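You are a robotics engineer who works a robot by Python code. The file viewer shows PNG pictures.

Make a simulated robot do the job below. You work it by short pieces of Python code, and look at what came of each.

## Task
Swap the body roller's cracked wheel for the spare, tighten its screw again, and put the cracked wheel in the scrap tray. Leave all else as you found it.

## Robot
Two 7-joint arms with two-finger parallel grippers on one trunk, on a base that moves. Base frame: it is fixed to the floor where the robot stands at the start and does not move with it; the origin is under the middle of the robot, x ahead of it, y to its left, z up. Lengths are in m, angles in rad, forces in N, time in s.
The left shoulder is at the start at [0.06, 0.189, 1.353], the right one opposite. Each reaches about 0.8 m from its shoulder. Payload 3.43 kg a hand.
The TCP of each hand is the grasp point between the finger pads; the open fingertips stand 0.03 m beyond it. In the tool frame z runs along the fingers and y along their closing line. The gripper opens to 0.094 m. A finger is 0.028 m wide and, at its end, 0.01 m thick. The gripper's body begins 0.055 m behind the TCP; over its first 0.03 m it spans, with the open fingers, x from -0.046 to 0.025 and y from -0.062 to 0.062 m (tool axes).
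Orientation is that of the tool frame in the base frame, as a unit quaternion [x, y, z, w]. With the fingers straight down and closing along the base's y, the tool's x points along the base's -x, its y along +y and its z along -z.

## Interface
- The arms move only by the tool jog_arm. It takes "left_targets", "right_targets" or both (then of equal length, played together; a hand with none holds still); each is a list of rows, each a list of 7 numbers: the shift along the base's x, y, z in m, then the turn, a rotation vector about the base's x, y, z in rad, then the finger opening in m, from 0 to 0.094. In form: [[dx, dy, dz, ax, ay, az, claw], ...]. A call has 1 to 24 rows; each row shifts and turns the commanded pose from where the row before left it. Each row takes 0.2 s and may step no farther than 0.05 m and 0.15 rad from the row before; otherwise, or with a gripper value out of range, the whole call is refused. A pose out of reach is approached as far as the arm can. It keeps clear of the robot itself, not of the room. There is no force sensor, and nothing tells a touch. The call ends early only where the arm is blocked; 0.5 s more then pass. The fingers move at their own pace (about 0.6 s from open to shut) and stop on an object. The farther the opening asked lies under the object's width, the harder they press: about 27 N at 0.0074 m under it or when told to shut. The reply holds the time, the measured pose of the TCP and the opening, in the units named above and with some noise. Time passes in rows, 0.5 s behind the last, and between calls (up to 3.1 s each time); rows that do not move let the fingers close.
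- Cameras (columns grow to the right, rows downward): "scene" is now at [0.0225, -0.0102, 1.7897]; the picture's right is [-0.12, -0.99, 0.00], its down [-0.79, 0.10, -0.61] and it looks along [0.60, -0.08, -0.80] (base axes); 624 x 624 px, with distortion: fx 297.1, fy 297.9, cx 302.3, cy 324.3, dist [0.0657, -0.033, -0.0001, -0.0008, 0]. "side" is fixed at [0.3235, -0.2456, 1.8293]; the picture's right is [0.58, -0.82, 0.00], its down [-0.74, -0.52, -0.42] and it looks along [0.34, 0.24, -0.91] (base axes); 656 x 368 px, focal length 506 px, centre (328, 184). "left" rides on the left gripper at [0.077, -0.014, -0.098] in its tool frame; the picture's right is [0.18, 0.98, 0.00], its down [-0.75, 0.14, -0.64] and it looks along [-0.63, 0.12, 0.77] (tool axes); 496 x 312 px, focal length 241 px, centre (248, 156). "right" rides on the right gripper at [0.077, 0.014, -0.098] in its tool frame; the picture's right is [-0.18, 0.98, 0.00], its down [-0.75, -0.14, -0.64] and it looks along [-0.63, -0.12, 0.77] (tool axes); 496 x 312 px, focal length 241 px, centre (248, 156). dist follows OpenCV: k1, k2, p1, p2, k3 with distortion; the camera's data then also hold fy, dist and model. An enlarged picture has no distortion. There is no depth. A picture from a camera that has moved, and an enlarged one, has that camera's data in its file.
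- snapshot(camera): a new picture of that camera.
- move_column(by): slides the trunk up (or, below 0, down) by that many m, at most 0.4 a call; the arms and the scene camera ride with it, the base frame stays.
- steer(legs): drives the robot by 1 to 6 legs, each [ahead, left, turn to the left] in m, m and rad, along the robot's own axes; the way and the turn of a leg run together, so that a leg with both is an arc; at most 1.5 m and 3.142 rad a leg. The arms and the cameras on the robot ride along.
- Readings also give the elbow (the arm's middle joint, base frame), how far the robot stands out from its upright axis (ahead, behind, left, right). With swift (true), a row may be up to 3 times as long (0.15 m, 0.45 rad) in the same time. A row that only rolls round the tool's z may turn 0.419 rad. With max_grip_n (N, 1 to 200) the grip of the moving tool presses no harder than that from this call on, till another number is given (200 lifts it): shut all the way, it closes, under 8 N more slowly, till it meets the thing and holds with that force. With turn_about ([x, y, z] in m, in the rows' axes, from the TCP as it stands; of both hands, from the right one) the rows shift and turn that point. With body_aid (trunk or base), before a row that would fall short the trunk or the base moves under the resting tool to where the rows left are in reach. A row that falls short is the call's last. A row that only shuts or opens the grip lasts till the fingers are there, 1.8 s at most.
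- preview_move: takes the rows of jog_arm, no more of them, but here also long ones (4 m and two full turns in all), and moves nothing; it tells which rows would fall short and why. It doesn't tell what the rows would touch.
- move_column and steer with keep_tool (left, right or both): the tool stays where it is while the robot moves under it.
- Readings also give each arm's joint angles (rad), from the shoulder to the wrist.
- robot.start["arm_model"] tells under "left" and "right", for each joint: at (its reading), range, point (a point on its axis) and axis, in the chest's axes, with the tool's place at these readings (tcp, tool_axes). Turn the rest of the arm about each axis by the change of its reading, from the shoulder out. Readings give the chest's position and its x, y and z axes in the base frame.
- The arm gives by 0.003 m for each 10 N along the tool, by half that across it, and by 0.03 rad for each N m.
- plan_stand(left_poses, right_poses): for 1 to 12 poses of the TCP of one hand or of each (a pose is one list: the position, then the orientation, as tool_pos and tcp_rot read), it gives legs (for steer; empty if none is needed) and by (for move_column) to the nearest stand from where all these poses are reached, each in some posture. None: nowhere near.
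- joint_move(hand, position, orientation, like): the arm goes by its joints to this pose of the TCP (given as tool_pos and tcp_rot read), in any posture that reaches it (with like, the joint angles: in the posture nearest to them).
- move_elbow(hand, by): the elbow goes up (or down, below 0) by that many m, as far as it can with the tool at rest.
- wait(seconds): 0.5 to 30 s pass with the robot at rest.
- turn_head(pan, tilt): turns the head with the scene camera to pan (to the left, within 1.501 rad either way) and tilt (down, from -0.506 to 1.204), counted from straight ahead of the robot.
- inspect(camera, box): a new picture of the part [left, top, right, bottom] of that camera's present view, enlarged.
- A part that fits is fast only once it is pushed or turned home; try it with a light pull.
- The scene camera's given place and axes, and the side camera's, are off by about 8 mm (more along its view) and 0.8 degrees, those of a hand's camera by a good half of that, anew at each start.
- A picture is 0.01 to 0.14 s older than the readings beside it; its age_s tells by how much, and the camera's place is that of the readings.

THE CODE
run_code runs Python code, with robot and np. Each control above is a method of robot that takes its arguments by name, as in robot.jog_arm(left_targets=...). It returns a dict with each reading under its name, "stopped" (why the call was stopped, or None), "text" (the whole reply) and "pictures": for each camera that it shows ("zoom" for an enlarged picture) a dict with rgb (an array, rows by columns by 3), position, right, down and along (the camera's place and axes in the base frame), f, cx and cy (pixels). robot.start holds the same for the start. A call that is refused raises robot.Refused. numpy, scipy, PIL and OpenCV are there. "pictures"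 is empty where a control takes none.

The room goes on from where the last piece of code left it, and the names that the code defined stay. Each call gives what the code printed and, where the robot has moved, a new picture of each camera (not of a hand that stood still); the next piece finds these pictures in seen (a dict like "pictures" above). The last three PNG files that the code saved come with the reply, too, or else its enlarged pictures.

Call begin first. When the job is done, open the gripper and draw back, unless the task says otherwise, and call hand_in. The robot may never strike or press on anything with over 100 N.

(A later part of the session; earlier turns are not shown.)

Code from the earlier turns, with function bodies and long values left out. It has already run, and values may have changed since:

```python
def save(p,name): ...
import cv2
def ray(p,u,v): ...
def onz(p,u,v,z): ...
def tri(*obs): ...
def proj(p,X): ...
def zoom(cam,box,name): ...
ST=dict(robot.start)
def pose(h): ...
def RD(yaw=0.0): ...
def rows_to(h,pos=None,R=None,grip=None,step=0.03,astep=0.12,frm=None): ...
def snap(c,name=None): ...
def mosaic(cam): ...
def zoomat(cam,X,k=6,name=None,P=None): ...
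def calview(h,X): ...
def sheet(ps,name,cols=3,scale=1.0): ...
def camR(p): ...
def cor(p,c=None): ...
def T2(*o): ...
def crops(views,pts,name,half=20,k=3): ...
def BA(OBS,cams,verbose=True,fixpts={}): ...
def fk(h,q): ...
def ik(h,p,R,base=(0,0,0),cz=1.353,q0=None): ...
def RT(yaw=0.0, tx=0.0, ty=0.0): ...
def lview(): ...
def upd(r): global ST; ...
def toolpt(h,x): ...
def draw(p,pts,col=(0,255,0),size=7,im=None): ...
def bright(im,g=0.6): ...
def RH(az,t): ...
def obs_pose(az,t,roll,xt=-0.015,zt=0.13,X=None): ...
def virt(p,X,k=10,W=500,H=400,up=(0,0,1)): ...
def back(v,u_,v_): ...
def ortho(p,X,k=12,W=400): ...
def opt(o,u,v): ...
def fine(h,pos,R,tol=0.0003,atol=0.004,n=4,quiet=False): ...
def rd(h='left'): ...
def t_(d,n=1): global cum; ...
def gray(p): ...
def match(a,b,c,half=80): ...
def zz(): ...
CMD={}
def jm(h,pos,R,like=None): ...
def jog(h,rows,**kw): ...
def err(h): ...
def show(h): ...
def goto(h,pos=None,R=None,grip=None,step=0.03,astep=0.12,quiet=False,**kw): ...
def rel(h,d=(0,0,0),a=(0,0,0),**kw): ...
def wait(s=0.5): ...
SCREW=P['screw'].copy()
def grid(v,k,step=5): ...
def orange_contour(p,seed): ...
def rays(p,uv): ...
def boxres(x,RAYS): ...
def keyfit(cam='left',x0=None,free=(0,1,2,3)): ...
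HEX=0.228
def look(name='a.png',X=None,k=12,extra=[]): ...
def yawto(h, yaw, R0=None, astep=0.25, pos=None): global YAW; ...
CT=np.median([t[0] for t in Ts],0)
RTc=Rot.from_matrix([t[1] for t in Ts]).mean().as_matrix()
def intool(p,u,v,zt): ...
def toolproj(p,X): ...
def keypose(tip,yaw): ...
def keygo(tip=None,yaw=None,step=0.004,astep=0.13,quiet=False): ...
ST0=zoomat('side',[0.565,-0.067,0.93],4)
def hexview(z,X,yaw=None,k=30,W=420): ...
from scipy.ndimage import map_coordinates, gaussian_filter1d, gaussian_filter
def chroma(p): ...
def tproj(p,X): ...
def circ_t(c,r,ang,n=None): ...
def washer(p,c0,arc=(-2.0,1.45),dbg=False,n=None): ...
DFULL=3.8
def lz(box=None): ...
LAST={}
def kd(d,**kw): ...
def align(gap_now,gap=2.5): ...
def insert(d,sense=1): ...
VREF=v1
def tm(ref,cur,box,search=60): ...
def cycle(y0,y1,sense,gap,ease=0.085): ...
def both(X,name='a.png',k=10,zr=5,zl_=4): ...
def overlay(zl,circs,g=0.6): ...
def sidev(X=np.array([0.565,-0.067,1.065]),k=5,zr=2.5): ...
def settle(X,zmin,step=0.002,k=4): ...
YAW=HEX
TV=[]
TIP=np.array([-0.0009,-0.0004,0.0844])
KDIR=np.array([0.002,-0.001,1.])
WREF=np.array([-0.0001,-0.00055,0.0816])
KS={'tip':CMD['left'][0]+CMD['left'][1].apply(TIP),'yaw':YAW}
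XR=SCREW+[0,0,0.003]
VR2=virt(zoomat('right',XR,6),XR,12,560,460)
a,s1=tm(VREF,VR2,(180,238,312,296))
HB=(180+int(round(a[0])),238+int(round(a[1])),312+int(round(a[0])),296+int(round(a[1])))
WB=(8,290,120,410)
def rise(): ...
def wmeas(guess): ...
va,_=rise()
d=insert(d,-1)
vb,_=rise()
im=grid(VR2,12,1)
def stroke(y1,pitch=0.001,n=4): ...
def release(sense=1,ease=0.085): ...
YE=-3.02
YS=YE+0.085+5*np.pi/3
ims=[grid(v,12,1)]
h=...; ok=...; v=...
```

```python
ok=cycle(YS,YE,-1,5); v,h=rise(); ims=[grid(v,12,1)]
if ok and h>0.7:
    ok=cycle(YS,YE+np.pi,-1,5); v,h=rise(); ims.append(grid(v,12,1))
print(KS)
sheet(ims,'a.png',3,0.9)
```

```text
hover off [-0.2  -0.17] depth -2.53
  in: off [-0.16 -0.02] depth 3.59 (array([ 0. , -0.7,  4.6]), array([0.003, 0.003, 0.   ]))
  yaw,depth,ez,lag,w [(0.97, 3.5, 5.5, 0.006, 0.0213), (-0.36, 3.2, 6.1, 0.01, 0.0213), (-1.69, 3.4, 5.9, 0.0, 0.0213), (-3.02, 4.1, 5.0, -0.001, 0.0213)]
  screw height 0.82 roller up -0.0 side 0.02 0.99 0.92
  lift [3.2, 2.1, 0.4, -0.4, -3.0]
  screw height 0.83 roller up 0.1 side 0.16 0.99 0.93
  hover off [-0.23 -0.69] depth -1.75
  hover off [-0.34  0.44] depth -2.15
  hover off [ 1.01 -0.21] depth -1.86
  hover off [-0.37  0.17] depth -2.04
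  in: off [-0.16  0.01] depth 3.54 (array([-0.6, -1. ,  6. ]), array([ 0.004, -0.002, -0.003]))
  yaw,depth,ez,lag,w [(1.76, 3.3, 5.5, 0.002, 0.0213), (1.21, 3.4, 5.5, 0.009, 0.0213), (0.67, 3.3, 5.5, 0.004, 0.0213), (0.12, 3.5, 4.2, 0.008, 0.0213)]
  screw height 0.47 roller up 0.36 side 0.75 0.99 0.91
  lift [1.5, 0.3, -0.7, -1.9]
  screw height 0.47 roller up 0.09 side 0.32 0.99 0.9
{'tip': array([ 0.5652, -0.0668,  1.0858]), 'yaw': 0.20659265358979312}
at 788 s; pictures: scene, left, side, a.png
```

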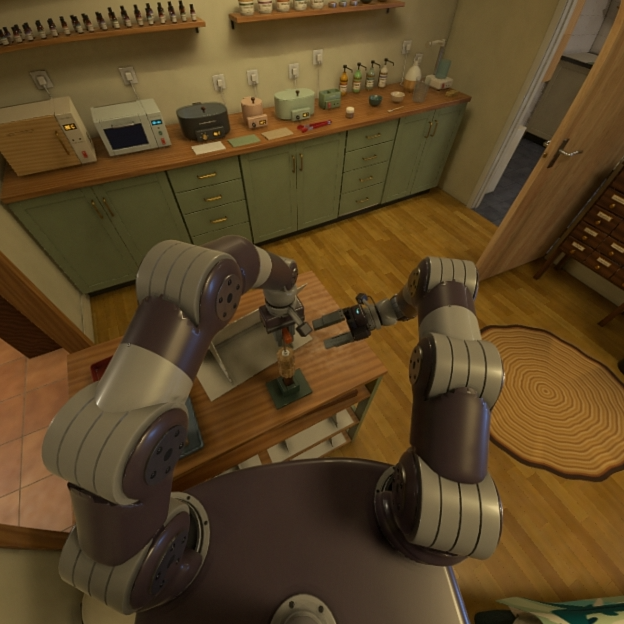

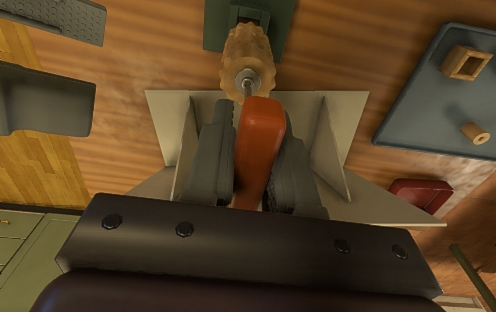

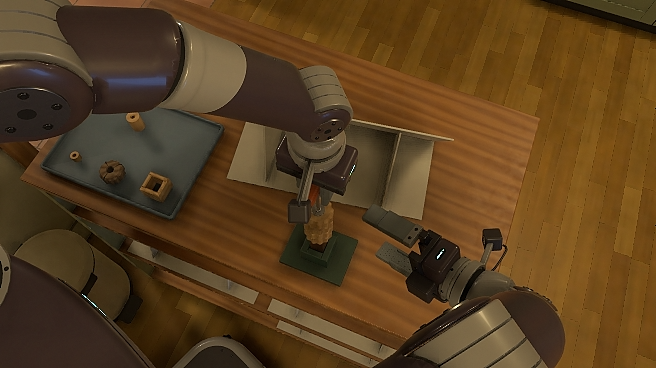

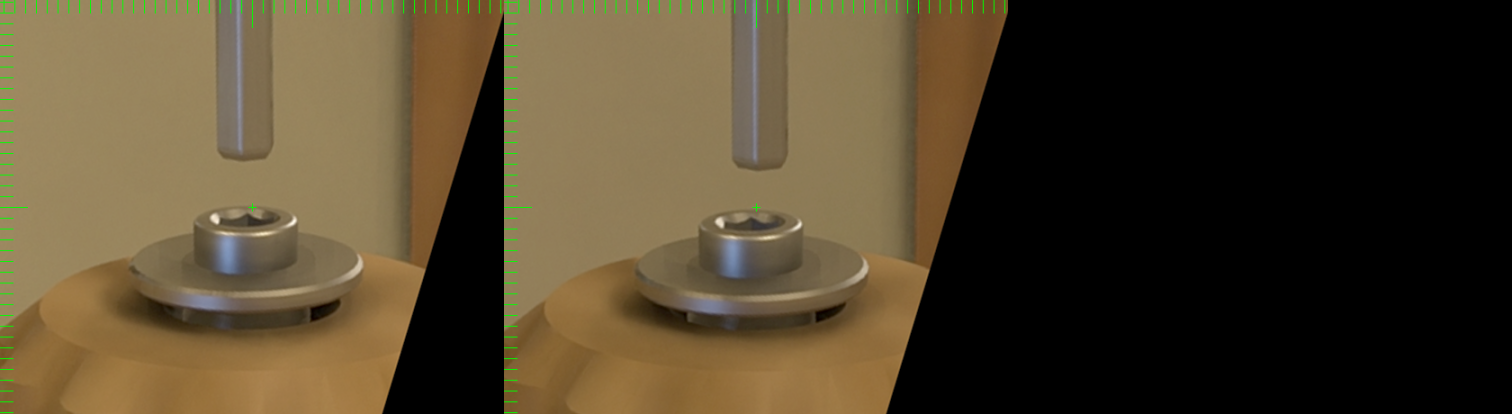

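```python
kd([0,0,0.008]); 
KS['tip']=np.array([0.5652,-0.0668,1.099]); jm('left',*keypose(KS['tip'],KS['yaw'])); show('left')
keygo(yaw=KS['yaw']+2*np.pi/3,quiet=True); d=align(13); d=insert(d,-1); kd([0,0,-0.001])
ST1=zoomat('side',[0.565,-0.067,0.93],4); TL=[]
def tstep(dy):
    keygo(yaw=KS['yaw']-dy,quiet=True); e,a=err('left'); w=ST['left_gripper_width']; TL.append((round(KS['yaw'],2),a[2],w,e[2])); return a[2],w
if d>2.6:
    for dy in [0.4]*3+[0.12]*24:
        lag,w=tstep(dy)
        if lag>0.016 or w>0.0219: break
print(TL); print(wmeas(3.5)); v,h=rise(); s1=zoomat('side',[0.565,-0.067,0.93],4)
sheet([grid(v,12,1),bright(LAST['z']['rgb']),ST1,s1],'a.png',2,0.9)
```

```text
left cmd [ 0.5641 -0.0667  1.1834] err [ 0.5 -0.7 -0.3] [0.002 0.004 0.008] w 0.0213 q [-0.461  0.524  0.443  1.375 -0.005  0.803  0.799]
  hover off [-0.52  0.53] depth -2.11
  hover off [0.28 0.2 ] depth -1.99
  in: off [ 1.02 -0.96] depth -0.07 (array([0.2, 0.4, 5.4]), array([0.006, 0.004, 0.   ]))
  wiggle 0.08 [ 0.91 -1.  ] 0.02 (array([0.8, 0.4, 5.5]), array([ 0.003, -0.002,  0.003]))
  wiggle -0.08 [ 0.94 -0.82] 0.03 (array([0.1, 0.7, 3.8]), array([ 0.006, -0.001,  0.003]))
  wiggle 0.2 [-0.26  0.12] 3.29 (array([0.1, 1.3, 0.6]), array([ 0.003,  0.002, -0.002]))
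[(1.7, 0.001, 0.0213, 1.6), (1.3, 0.003, 0.0213, 1.6), (0.9, 0.001, 0.0213, 1.8), (0.78, 0.0, 0.0213, 1.8), (0.66, 0.001, 0.0213, 1.8), (0.54, 0.002, 0.0213, 1.7), (0.42, 0.0, 0.0213, 1.7), (0.3, 0.0, 0.0213, 1.7), (0.18, -0.005, 0.0213, 1.7), (0.06, 0.003, 0.0213, 1.6), (-0.06, 0.001, 0.0213, 1.4), (-0.18, -0.001, 0.0213, 1.4), (-0.3, 0.004, 0.0213, 1.4), (-0.42, -0.004, 0.0213, 1.4), (-0.54, 0.001, 0.0213, 1.4), (-0.66, 0.001, 0.0213, 1.3), (-0.78, -0.005, 0.0213, 1.3), (-0.9, -0.001, 0.0213, 1.1), (-1.02, -0.0, 0.0213, 1.1), (-1.14, 0.0, 0.0213, 1.1), (-1.26, -0.001, 0.0213, 1.1), (-1.38, -0.0, 0.0213, 1.0), (-1.5, -0.001, 0.0213, 0.1), (-1.62, -0.003, 0.0213, 0.2), (-1.74, 0.001, 0.0213, 0.1), (-1.86, 0.004, 0.0213, 0.1), (-1.98, 0.004, 0.0213, 0.1)]
(array([ 0.    , -0.0003,  0.    ]), 3.082267816266528)
  screw height -0.25 roller up 0.18 side 0.17 0.98 0.87
at 816 s; pictures: scene, left, side, a.png
```

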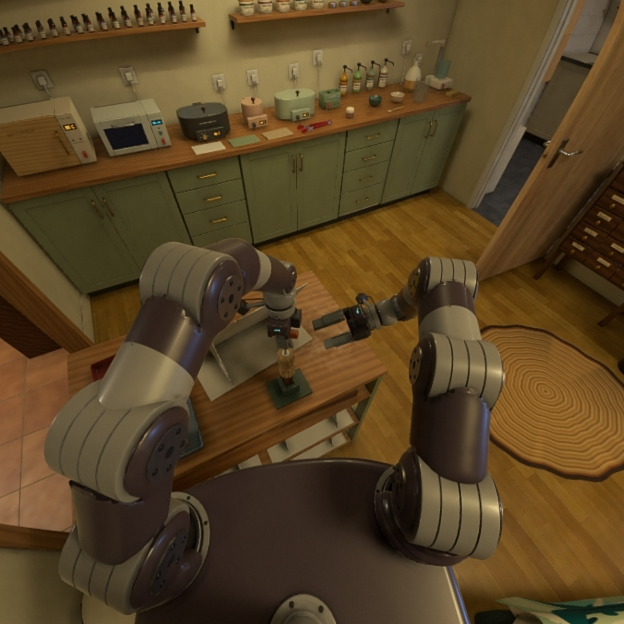

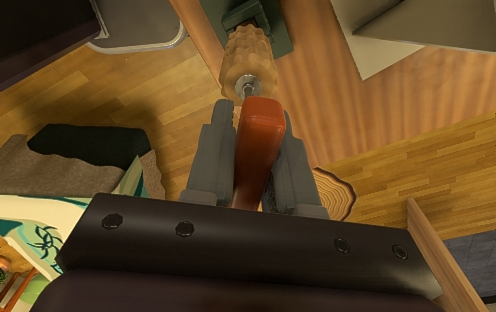

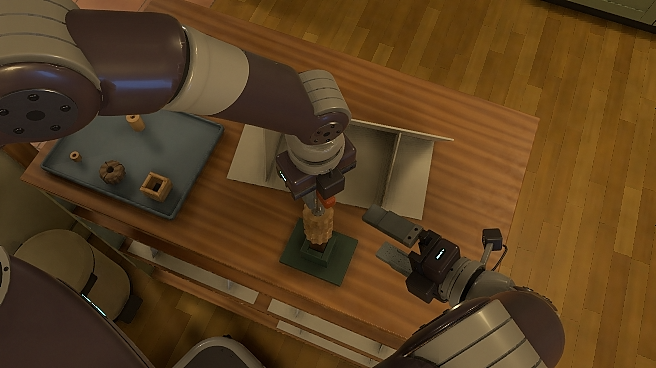

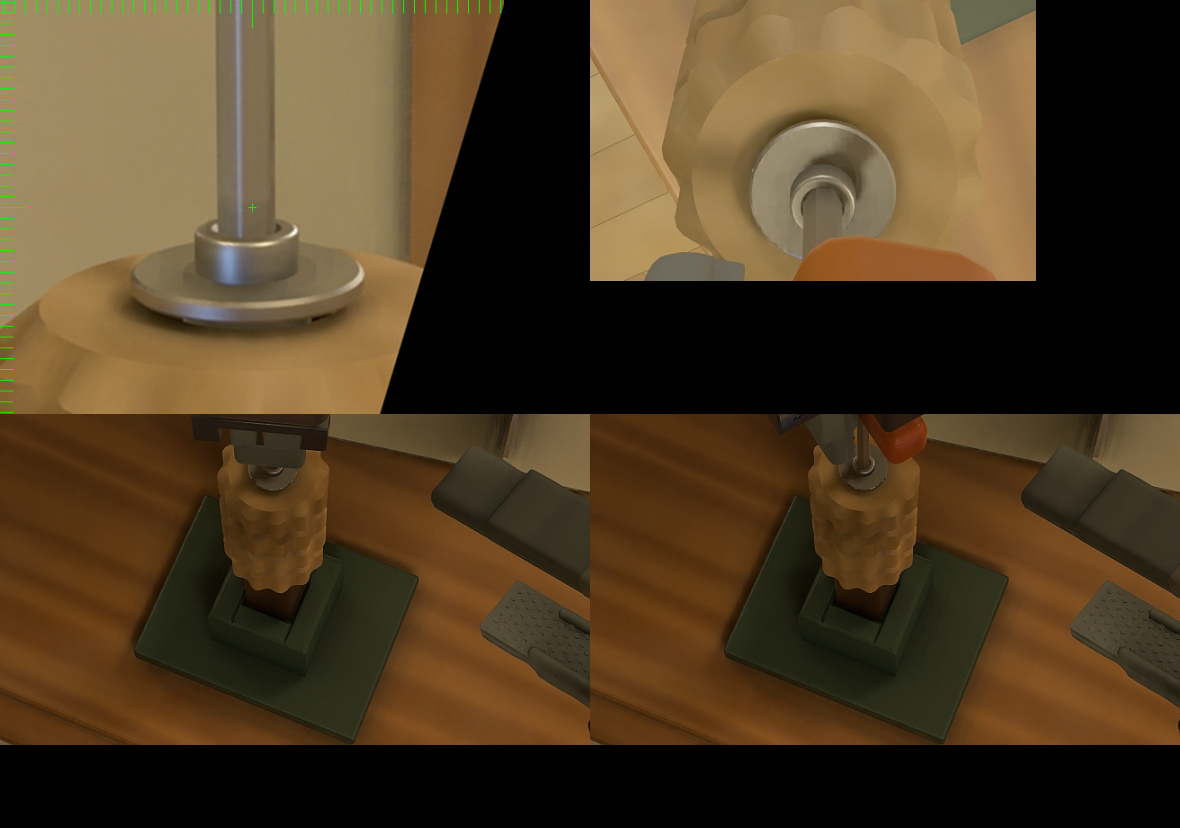

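```python
def hedge(p):
    im=gaussian_filter(np.asarray(p['rgb']).astype('float32'),(0.8,0.8,0)); q=im[...,1]/(im[...,0]+1); out=[]
    for y in range(298,310):
        row=q[y,190:300]; g=-gaussian_filter1d(row,1.2,order=1); i=g[2:-2].argmax()+2
        out.append(190+i+0.5*(g[i-1]-g[i+1])/(g[i-1]-2*g[i]+g[i+1]))
    L=np.median(out); out=[]
    for y in range(298,310):
        row=q[y,400:490]; g=gaussian_filter1d(row,1.2,order=1); i=g[2:-2].argmax()+2
        out.append(400+i+0.5*(g[i-1]-g[i+1])/(g[i-1]-2*g[i]+g[i+1]))
    return round(float(L),1),round(float(np.median(out)),1)
print('free',[hedge(t[3]) for t in TV],'now',hedge(lz()))
H0=np.mean(hedge(TV[3][3]))
kd([0,0,-0.001])
def hq():
    v=virt(zoomat('right',XR,6),XR,12,560,460); a,s1=tm(VR2,v,HB,70); b,s2=tm(VR2,v,WB,30); return round(4.18+(b[1]-a[1])/(12*np.cos(0.27)),2)
for i in range(12):
    lag,w=tstep(0.07); he=hedge(lz()); print(TL[-1],he,hq())
    if lag>0.014 or w>0.0218 or abs(np.mean(he)-H0)>25: break
v,h=rise(); sheet([grid(v,12,1),bright(lz()['rgb'])],'a.png',2,0.9)
```

```text
free [(229.8, 447.0), (230.1, 447.2), (229.9, 447.7), (229.3, 447.4)] now (228.8, 446.6)
(-2.05, 0.006, 0.0215, 1.1) (228.2, 446.4) -0.44
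(-2.12, 0.013, 0.0215, 1.3) (227.9, 445.9) -0.38
(-2.19, 0.017, 0.0216, 1.3) (220.9, 441.1) -0.22
  screw height -0.22 roller up 0.08 side 0.11 0.99 0.88
at 818 s; pictures: scene, left, side, a.png
```

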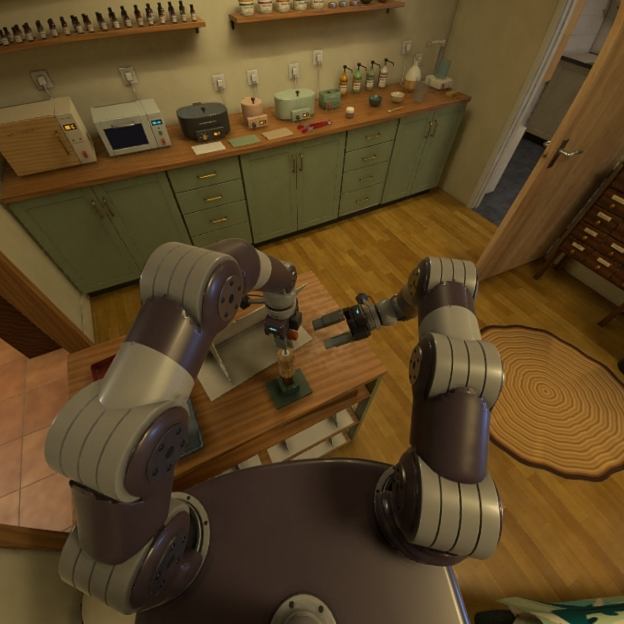

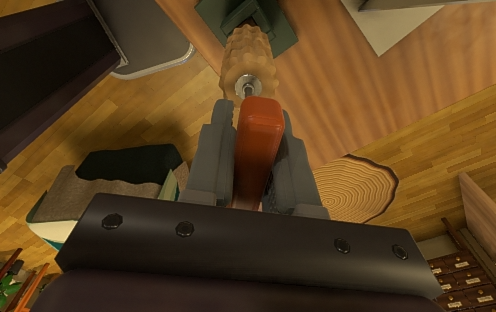

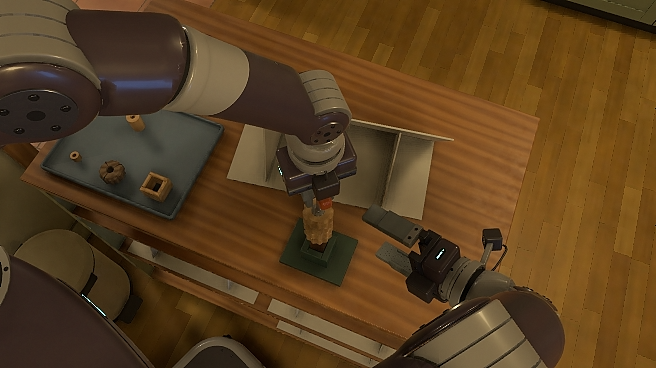

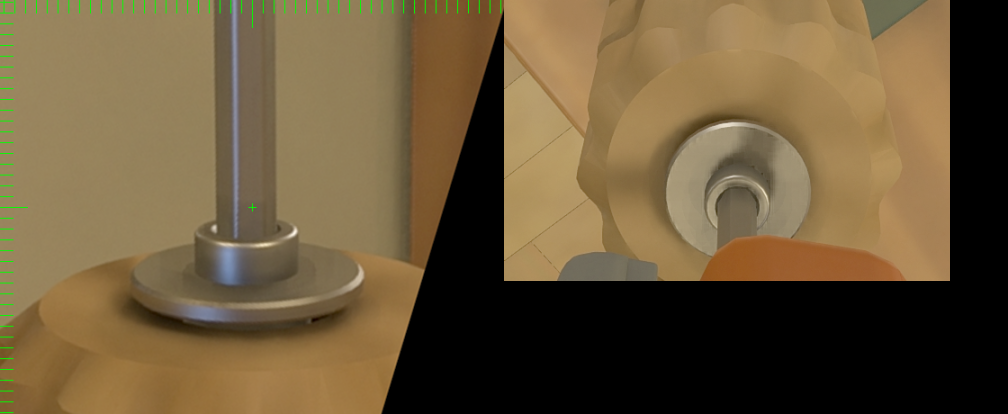

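```python
for i in range(8):
    lag,w=tstep(0.025); he=hedge(lz()); print(TL[-1],he,err('left'))
    if lag>0.030 or w>0.0228 or abs(np.mean(he)-H0)>36: break
s1=zoomat('side',[0.565,-0.067,0.93],4); v,h=rise()
sheet([grid(v,12,1),bright(lz([186,40,310,118+0])['rgb']),ST1,s1],'a.png',2,0.9)
```

```text
(-2.21, 0.019, 0.0218, 1.3) (220.2, 440.7) (array([ 0.7, -0.4,  1.3]), array([0.   , 0.003, 0.019]))
(-2.24, 0.013, 0.0218, 1.3) (219.1, 439.8) (array([ 0.6, -0.4,  1.3]), array([-0.001,  0.007,  0.013]))
(-2.26, 0.018, 0.0218, 1.3) (218.5, 439.1) (array([ 0.6, -0.4,  1.3]), array([-0.   ,  0.005,  0.018]))
(-2.29, 0.021, 0.0218, 1.3) (218.3, 438.9) (array([ 0.3, -0.3,  1.3]), array([-0.002,  0.004,  0.021]))
(-2.31, 0.017, 0.0219, 1.3) (217.5, 438.4) (array([0.2, 0.1, 1.3]), array([-0.003,  0.001,  0.017]))
(-2.34, 0.018, 0.0219, 1.3) (217.6, 438.2) (array([ 0.3, -0.1,  1.3]), array([0.001, 0.003, 0.018]))
(-2.36, 0.019, 0.0219, 1.3) (218.1, 438.6) (array([ 0.2, -0.2,  1.3]), array([-0.003,  0.001,  0.019]))
(-2.39, 0.016, 0.0218, 1.3) (219.1, 439.2) (array([ 0.5, -0.2,  1.3]), array([-0.003,  0.001,  0.016]))
  screw height -0.45 roller up -0.23 side -0.45 0.98 0.88
at 822 s; pictures: scene, left, side, a.png
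```

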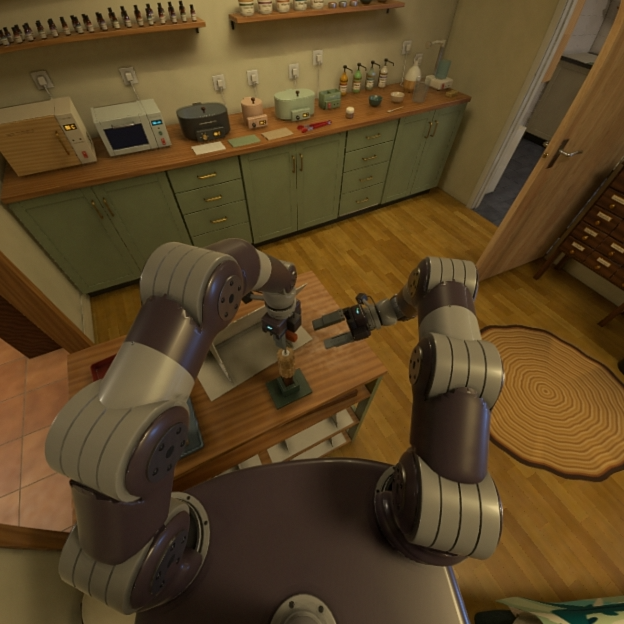

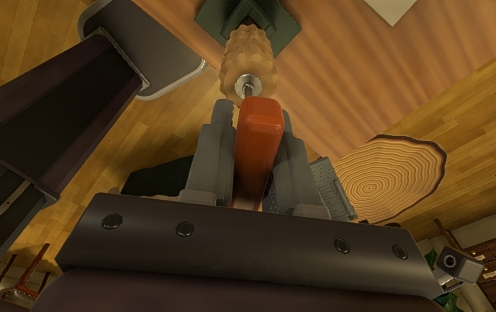

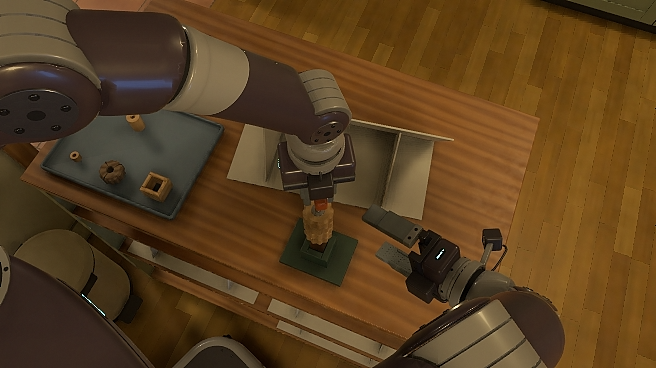

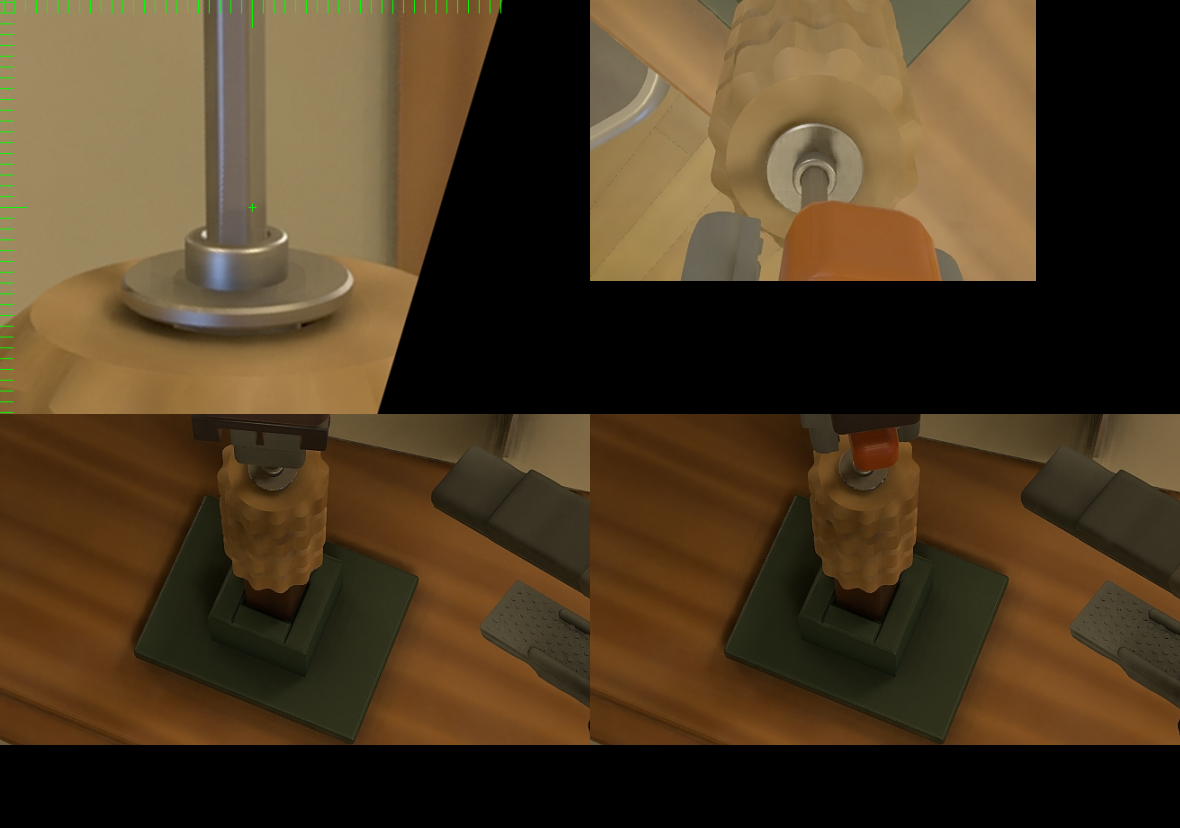

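```python
zin=lz([227,70,269,96]); YT=KS['yaw']
log=[]
for i in range(5):
    keygo(yaw=KS['yaw']+0.03,quiet=True); log.append((round(KS['yaw'],2),err('left')[1][2],hedge(lz()),ST['left_gripper_width']))
print(log)
ok=release(-1,0.0); print(ok)
if ok:
    kd([0,0,0.012]); wait(); z=lz(); v,h=rise(); s1=zoomat('side',[0.565,-0.067,0.93],4)
    sheet([hexview(z,SCREW,np.radians(13),k=30,W=460),grid(v,12,1),bright(zin['rgb'])],'a.png',3,0.9)
print(YT,KS)
```

```text
[(-2.36, -0.005, (224.5, 443.4), 0.0219), (-2.33, -0.011, (226.6, 444.8), 0.0218), (-2.3, -0.007, (227.1, 445.3), 0.0218), (-2.27, -0.012, (227.4, 445.4), 0.0218), (-2.24, -0.009, (227.5, 445.6), 0.0218)]
  lift [1.8, 1.9, 2.0, 1.8, ('eased', 2.1), 1.8, ('eased', 1.4), 1.6, ('eased', 1.9), 2.3, ('eased', 2.3), 2.3, ('eased', 2.4)]
False
-2.389012244017011 {'tip': array([ 0.565 , -0.0669,  1.091 ]), 'yaw': -2.039012244017012}
at 833 s; pictures: scene, left, side, 1447_zoom.png, 1449_zoom.png, 1451_zoom.png
```

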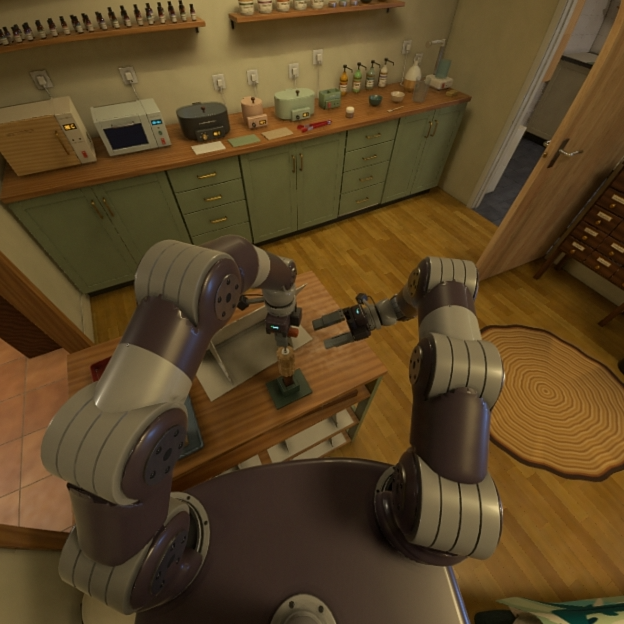

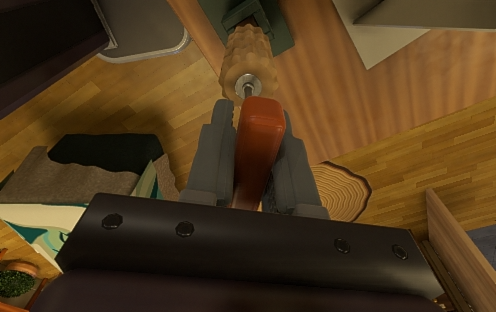

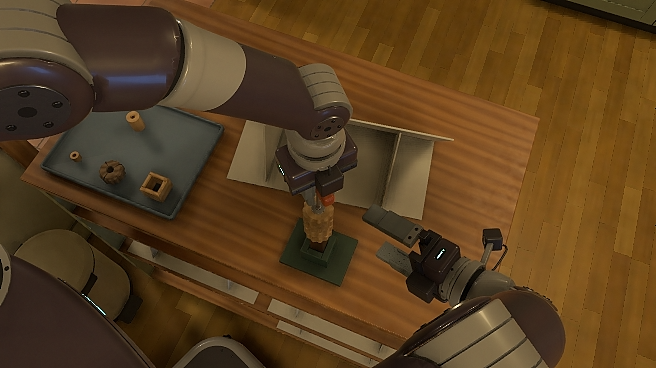

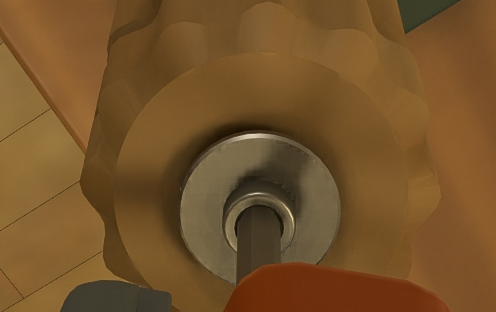

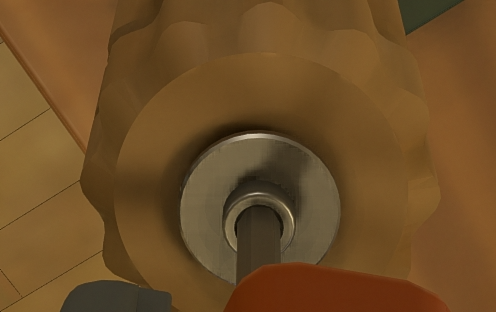

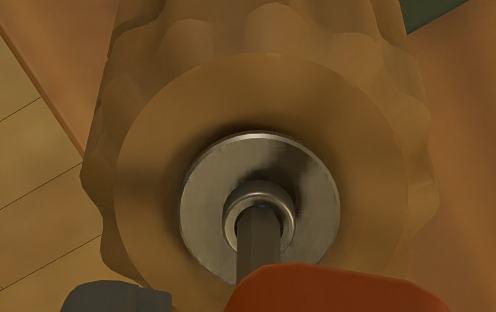

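```python
v0,h=rise()
kd([0,0,-0.0095],step=0.001); wait(); v1_,h=rise(); print(err('left'),hedge(lz()),wmeas(2.5))
z=lz([222,66,274,99])
sheet([grid(v0,12,1),grid(v1_,12,1)],'a.png',2,0.9)
zz_=lz(); sheet([hexview(zz_,KS['tip']+[0,0,0.0035],KS['yaw']+np.pi/6,k=36,W=560),cv2.resize(bright(zin['rgb'],0.5),None,fx=1.7,fy=1.7)],'b.png',2)
```

```text
screw height 3.31 roller up 5.15 side -0.63 0.98 0.29
  screw height -0.43 roller up -0.27 side 1.61 0.98 0.87
(array([ 0.3, -0.1,  0.5]), array([-0.004,  0.003, -0.002])) (226.9, 445.3) (array([ 0.0001, -0.0003,  0.    ]), 2.2397653795341332)
at 835 s; pictures: scene, left, side, a.png, b.png
```

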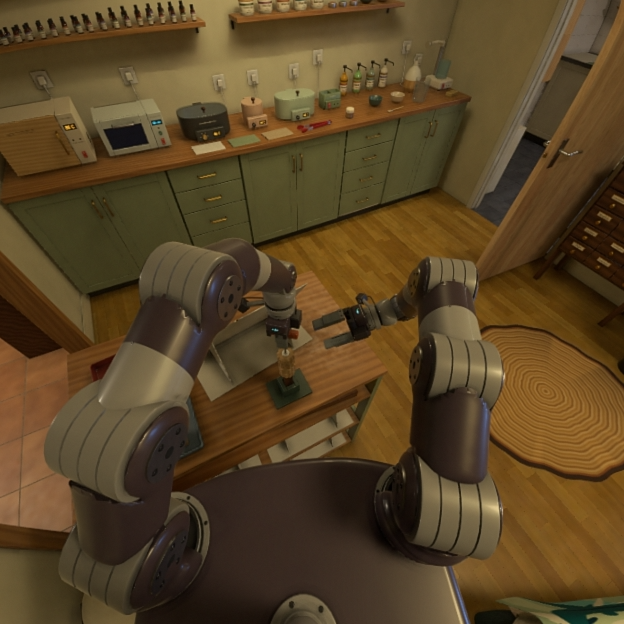

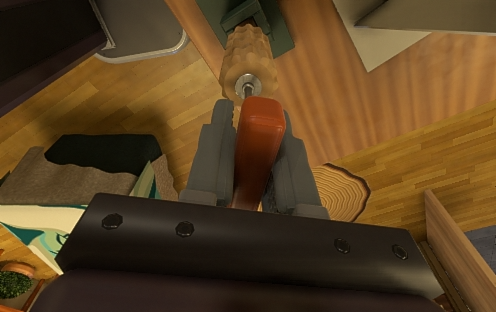

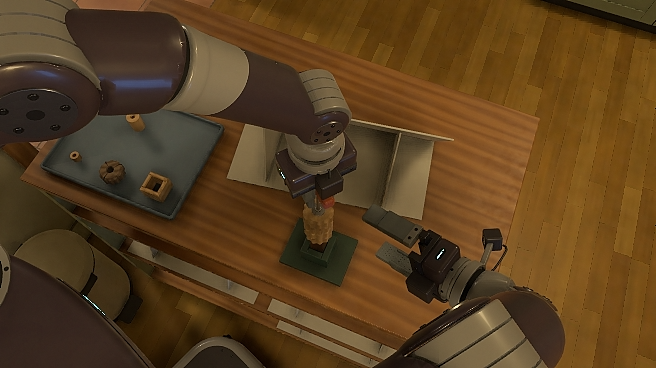

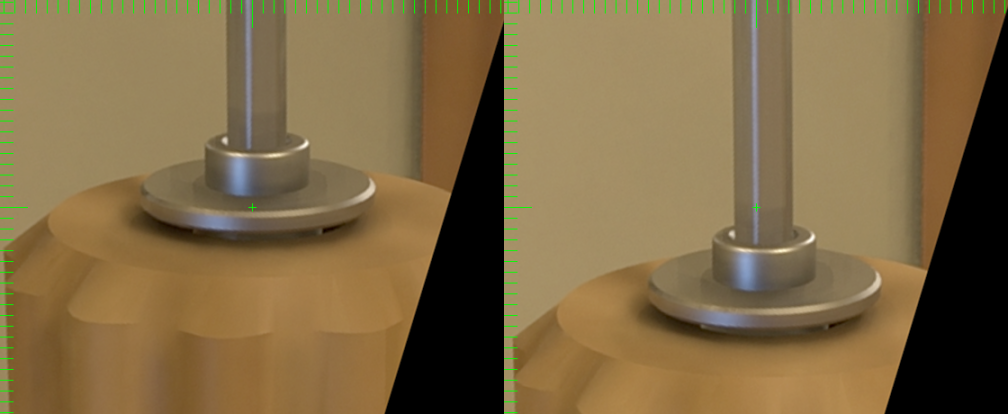

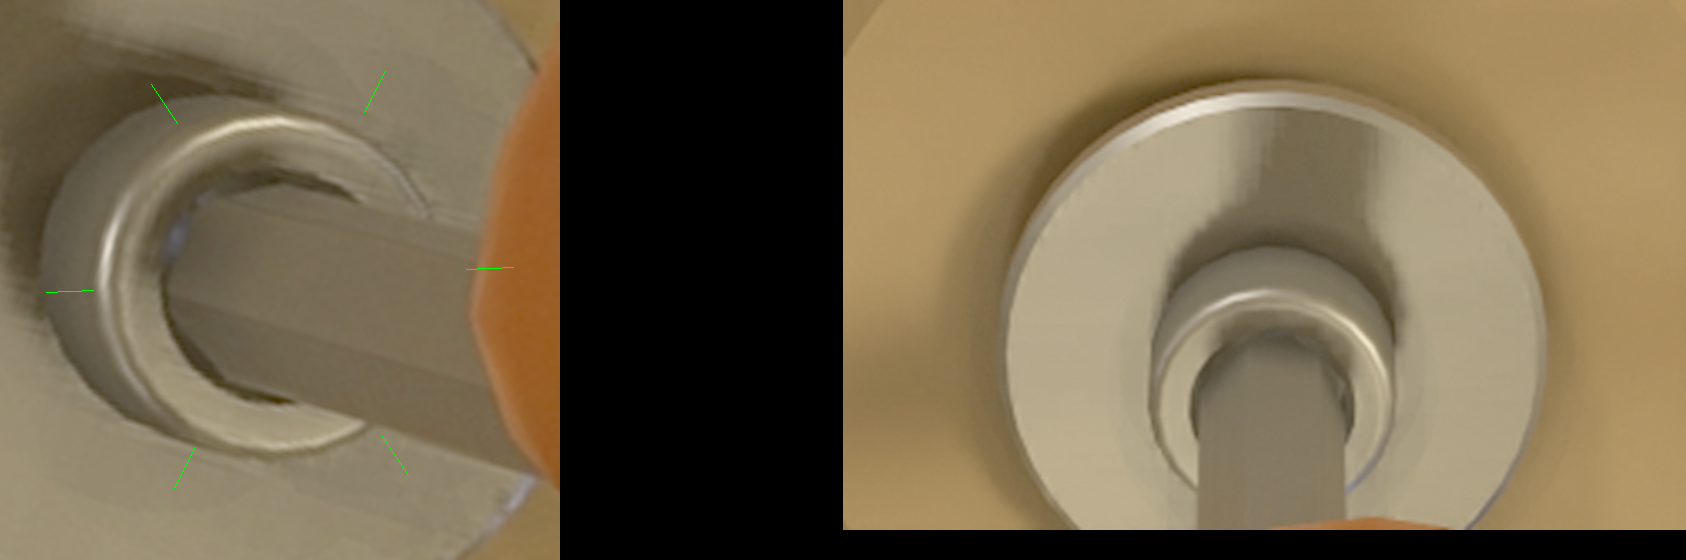

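```python
def rollerup():
    v=virt(zoomat('right',XR,6),XR,12,560,460); a,s1=tm(VR2,v,HB,70); return round(-a[1]/(12*np.cos(0.27))+4.18,2)
print('head level',rollerup())
kd([0,0,0.0025],step=0.001); h1=rollerup(); print('lifted',h1)
for i in range(10):
    keygo(yaw=KS['yaw']+0.025,quiet=True); h=rollerup(); print(round(KS['yaw'],3),err('left')[1][2],hedge(lz()),h)
    if h<h1-1.0: break
v,h=rise(); sheet([grid(v,12,1)],'a.png',1,0.8)
```

```text
head level -0.7
lifted -0.7
-2.014 -0.003 (227.2, 445.3) 0.26
-1.989 -0.005 (227.3, 445.6) 0.62
-1.964 -0.003 (227.3, 445.7) 0.15
-1.939 -0.004 (227.5, 445.7) -0.25
-1.914 -0.005 (227.6, 445.7) -0.66
-1.889 -0.001 (227.7, 445.7) -0.64
-1.864 -0.001 (227.8, 445.8) -0.59
-1.839 -0.003 (227.9, 445.8) -0.64
-1.814 -0.002 (228.0, 446.2) -0.65
-1.789 -0.003 (228.0, 446.0) -0.57
  screw height -0.4 roller up -0.17 side 1.08 0.98 0.88
at 841 s; pictures: scene, left, side, a.png
```

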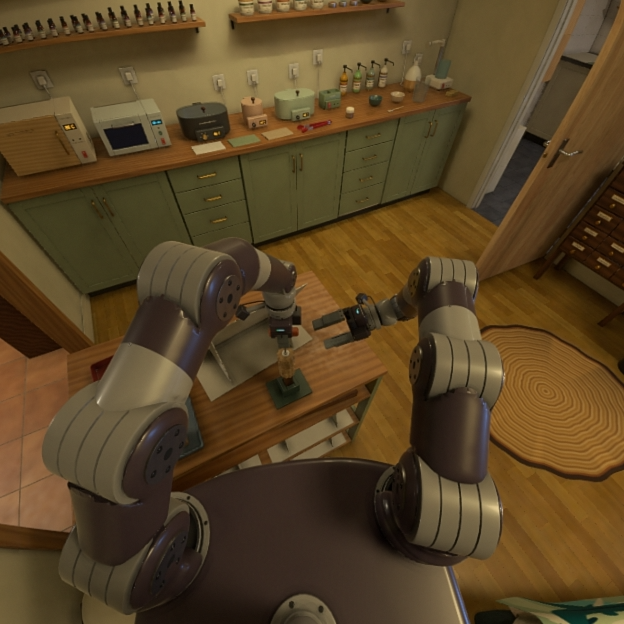

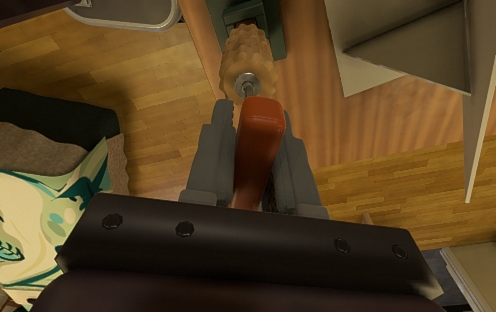

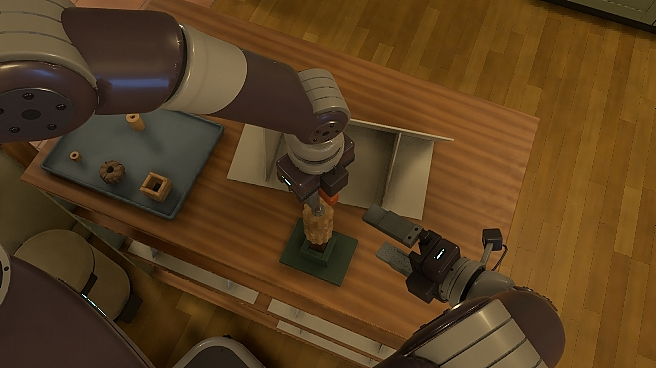

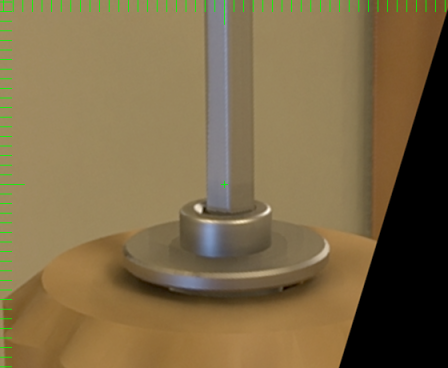

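```python
kd([0,0,0.003],step=0.001); print(rollerup(),wmeas(-1))
kd([0,0,0.012]); wait(); z=lz(); ow,d=wmeas(-13); print(ow,d); v,h=rise()
def hexplan(z,d,marks,k=36,W=520):
    # plan view of the head's top, centred by the washer fit
    ow,_=wmeas(d); p,R=CMD['left']; X=KS['tip']+ow+[0,0,d/1000]
    q=dict(z); Rm=R.as_matrix(); q['position']=p+Rm@CT; q['right'],q['down'],q['along']=(Rm@RTc).T; q['cam']='virt'
    return hexview(q,X,marks,k,W)
sheet([hexplan(z,d,np.radians(13)),grid(v,12,1)],'a.png',2)
```

```text
-0.67 (array([-0.0011,  0.0005,  0.    ]), -2.578249912555978)
[-0.0017  0.0003  0.    ] -14.128109429537279
  screw height -0.24 roller up -0.35 side 0.91 0.99 0.85
at 844 s; pictures: scene, left, side, a.png
```

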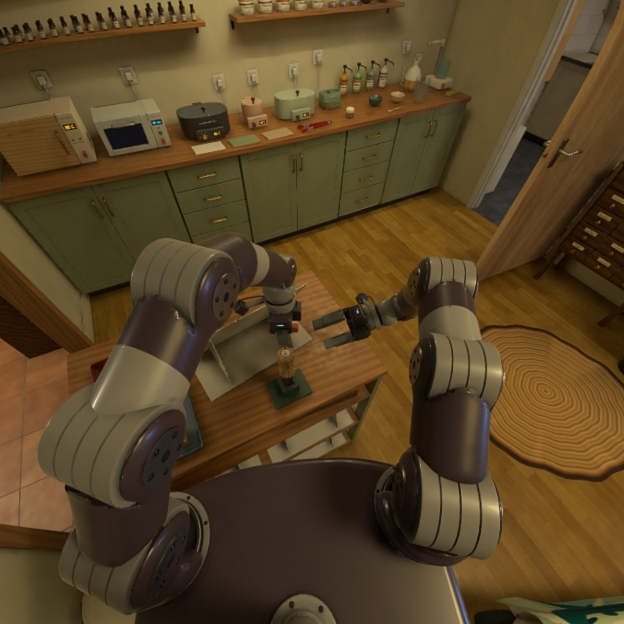

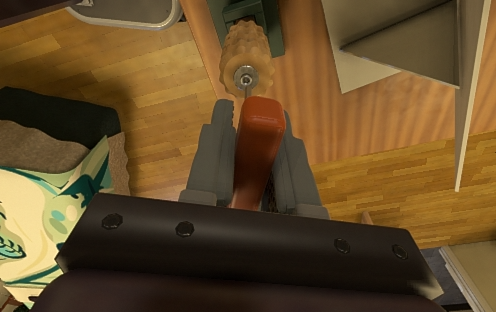

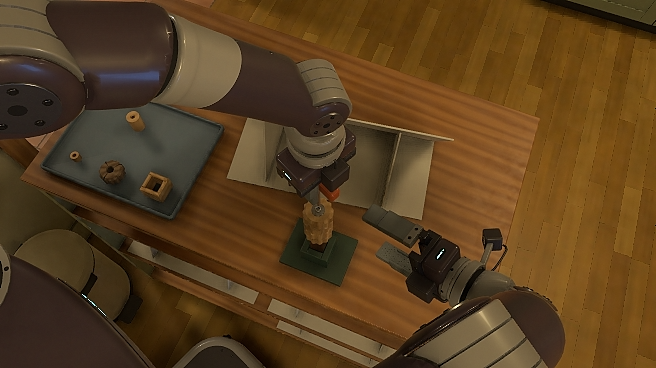

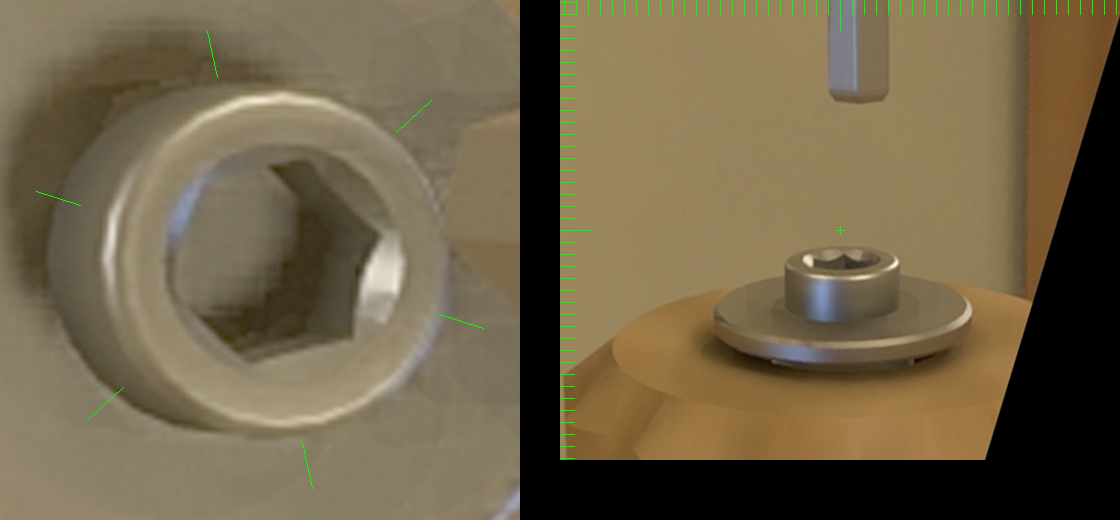

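```python
YC=-1.815
keygo(yaw=YC+0.06,quiet=True); free=[]
for i in range(2): keygo(yaw=KS['yaw']-0.03,quiet=True); free.append(err('left')[1][2])
print('free lag',free,hedge(lz()))
d=align(14); d=insert(d,-1); print('yaw',KS['yaw'],d)
if d>2.2:
    kd([0,0,-0.0008])
    for i in range(11):
        lag,w=tstep(0.03); print(TL[-1],hedge(lz()))
        if lag-np.mean(free)>0.0115: break
    v0,h=rise()
    n=int(round((YC-0.02-KS['yaw'])/0.04)); log=[]
    for y in np.linspace(KS['yaw'],YC-0.02,n+1)[1:]:
        keygo(yaw=y,quiet=True); log.append((round(y,2),err('left')[1][2]))
    print(log)
    for i in range(5):
        kd([0,0,0.0015],step=0.0015); h=rollerup(); print('head level',h,round(wmeas(3-1.5*i)[1],1))
        if h>1.0: break
v,h=rise(); sheet([grid(v0,12,1),grid(v,12,1)],'a.png',2,0.8)
```

```text
free lag [0.003, -0.001] (228.8, 446.6)
  hover off [-0.77 -0.57] depth -3.36
  hover off [-0.03 -0.74] depth -1.81
  hover off [-0.26  0.14] depth -3.03
  in: off [ 0.07 -0.08] depth 3.22 (array([0.2, 0.1, 1.1]), array([ 0.002,  0.   , -0.002]))
yaw -1.815 3.2229351594148268
(-1.84, 0.0, 0.0214, 1.9) (229.1, 446.6)
(-1.88, 0.003, 0.0214, 1.9) (229.2, 446.6)
(-1.91, -0.004, 0.0214, 2.1) (229.2, 446.5)
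(-1.94, 0.003, 0.0214, 1.2) (229.1, 446.7)
(-1.97, -0.002, 0.0214, 1.2) (229.1, 446.6)
(-2.0, -0.001, 0.0214, 1.3) (229.1, 446.7)
(-2.02, 0.001, 0.0214, 1.3) (229.1, 446.8)
(-2.05, 0.005, 0.0214, 1.3) (229.1, 446.7)
(-2.08, 0.014, 0.0214, 1.1) (228.4, 446.4)
  screw height -0.32 roller up -0.27 side 0.11 0.98 0.88
[(-2.04, -0.004), (-2.0, -0.004), (-1.96, -0.005), (-1.92, -0.002), (-1.88, -0.001), (-1.84, -0.007)]
head level -0.65 3.4
head level -0.51 2.6
head level -0.57 1.4
head level -0.45 -0.9
head level -0.51 -2.2
  screw height -0.26 roller up -0.25 side 0.25 0.98 0.88
at 859 s; pictures: scene, left, side, a.png
```

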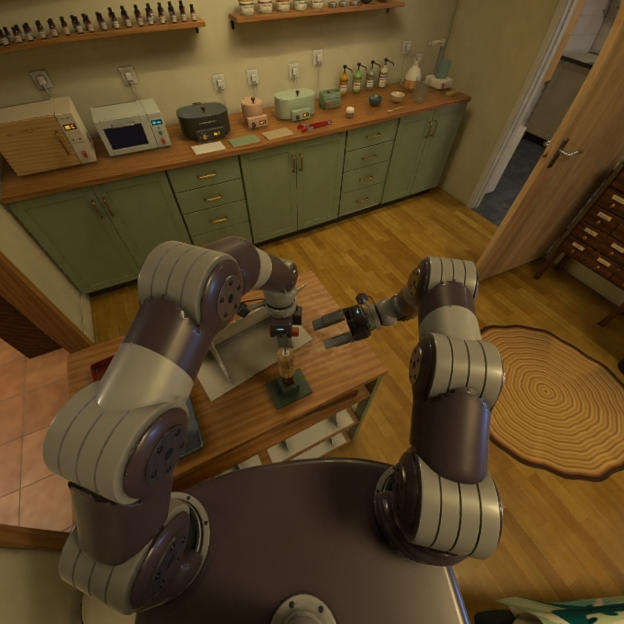

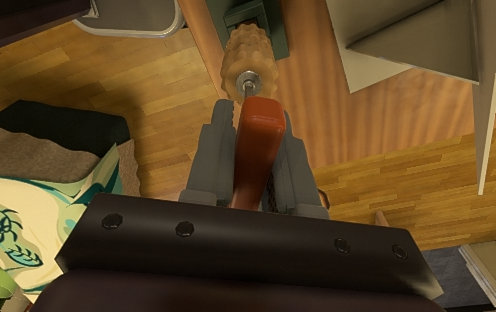

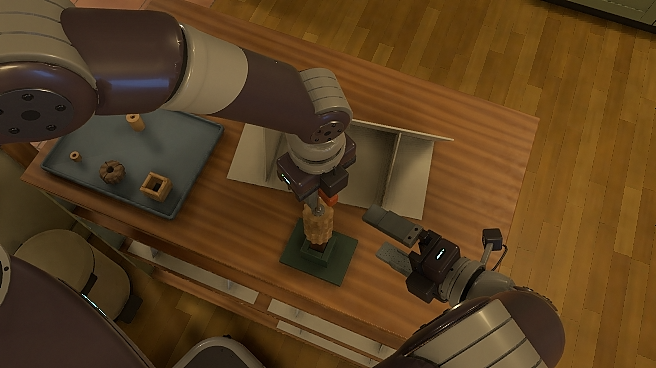

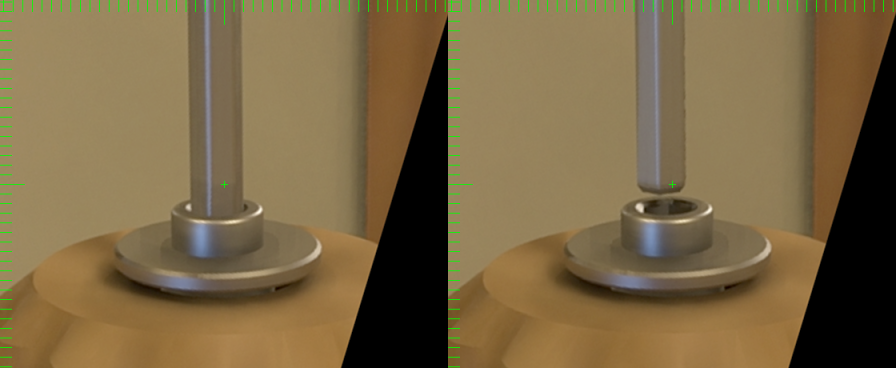

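```python
kd([0,0,0.012]); wait(); z=lz(); ow,d=wmeas(-14)
s2=zoomat('side',[0.565,-0.067,0.93],4)
def crop(p): return cv2.resize(bright(p['rgb'],0.45)[150:290,225:385],None,fx=3.2,fy=3.2,interpolation=cv2.INTER_CUBIC)
sheet([crop(ST0),crop(ST1),crop(s1),crop(s2)],'a.png',2)
sheet([hexplan(z,d,np.radians(46))],'b.png',1)
```

```text
at 861 s; pictures: scene, left, side, a.png, b.png
```

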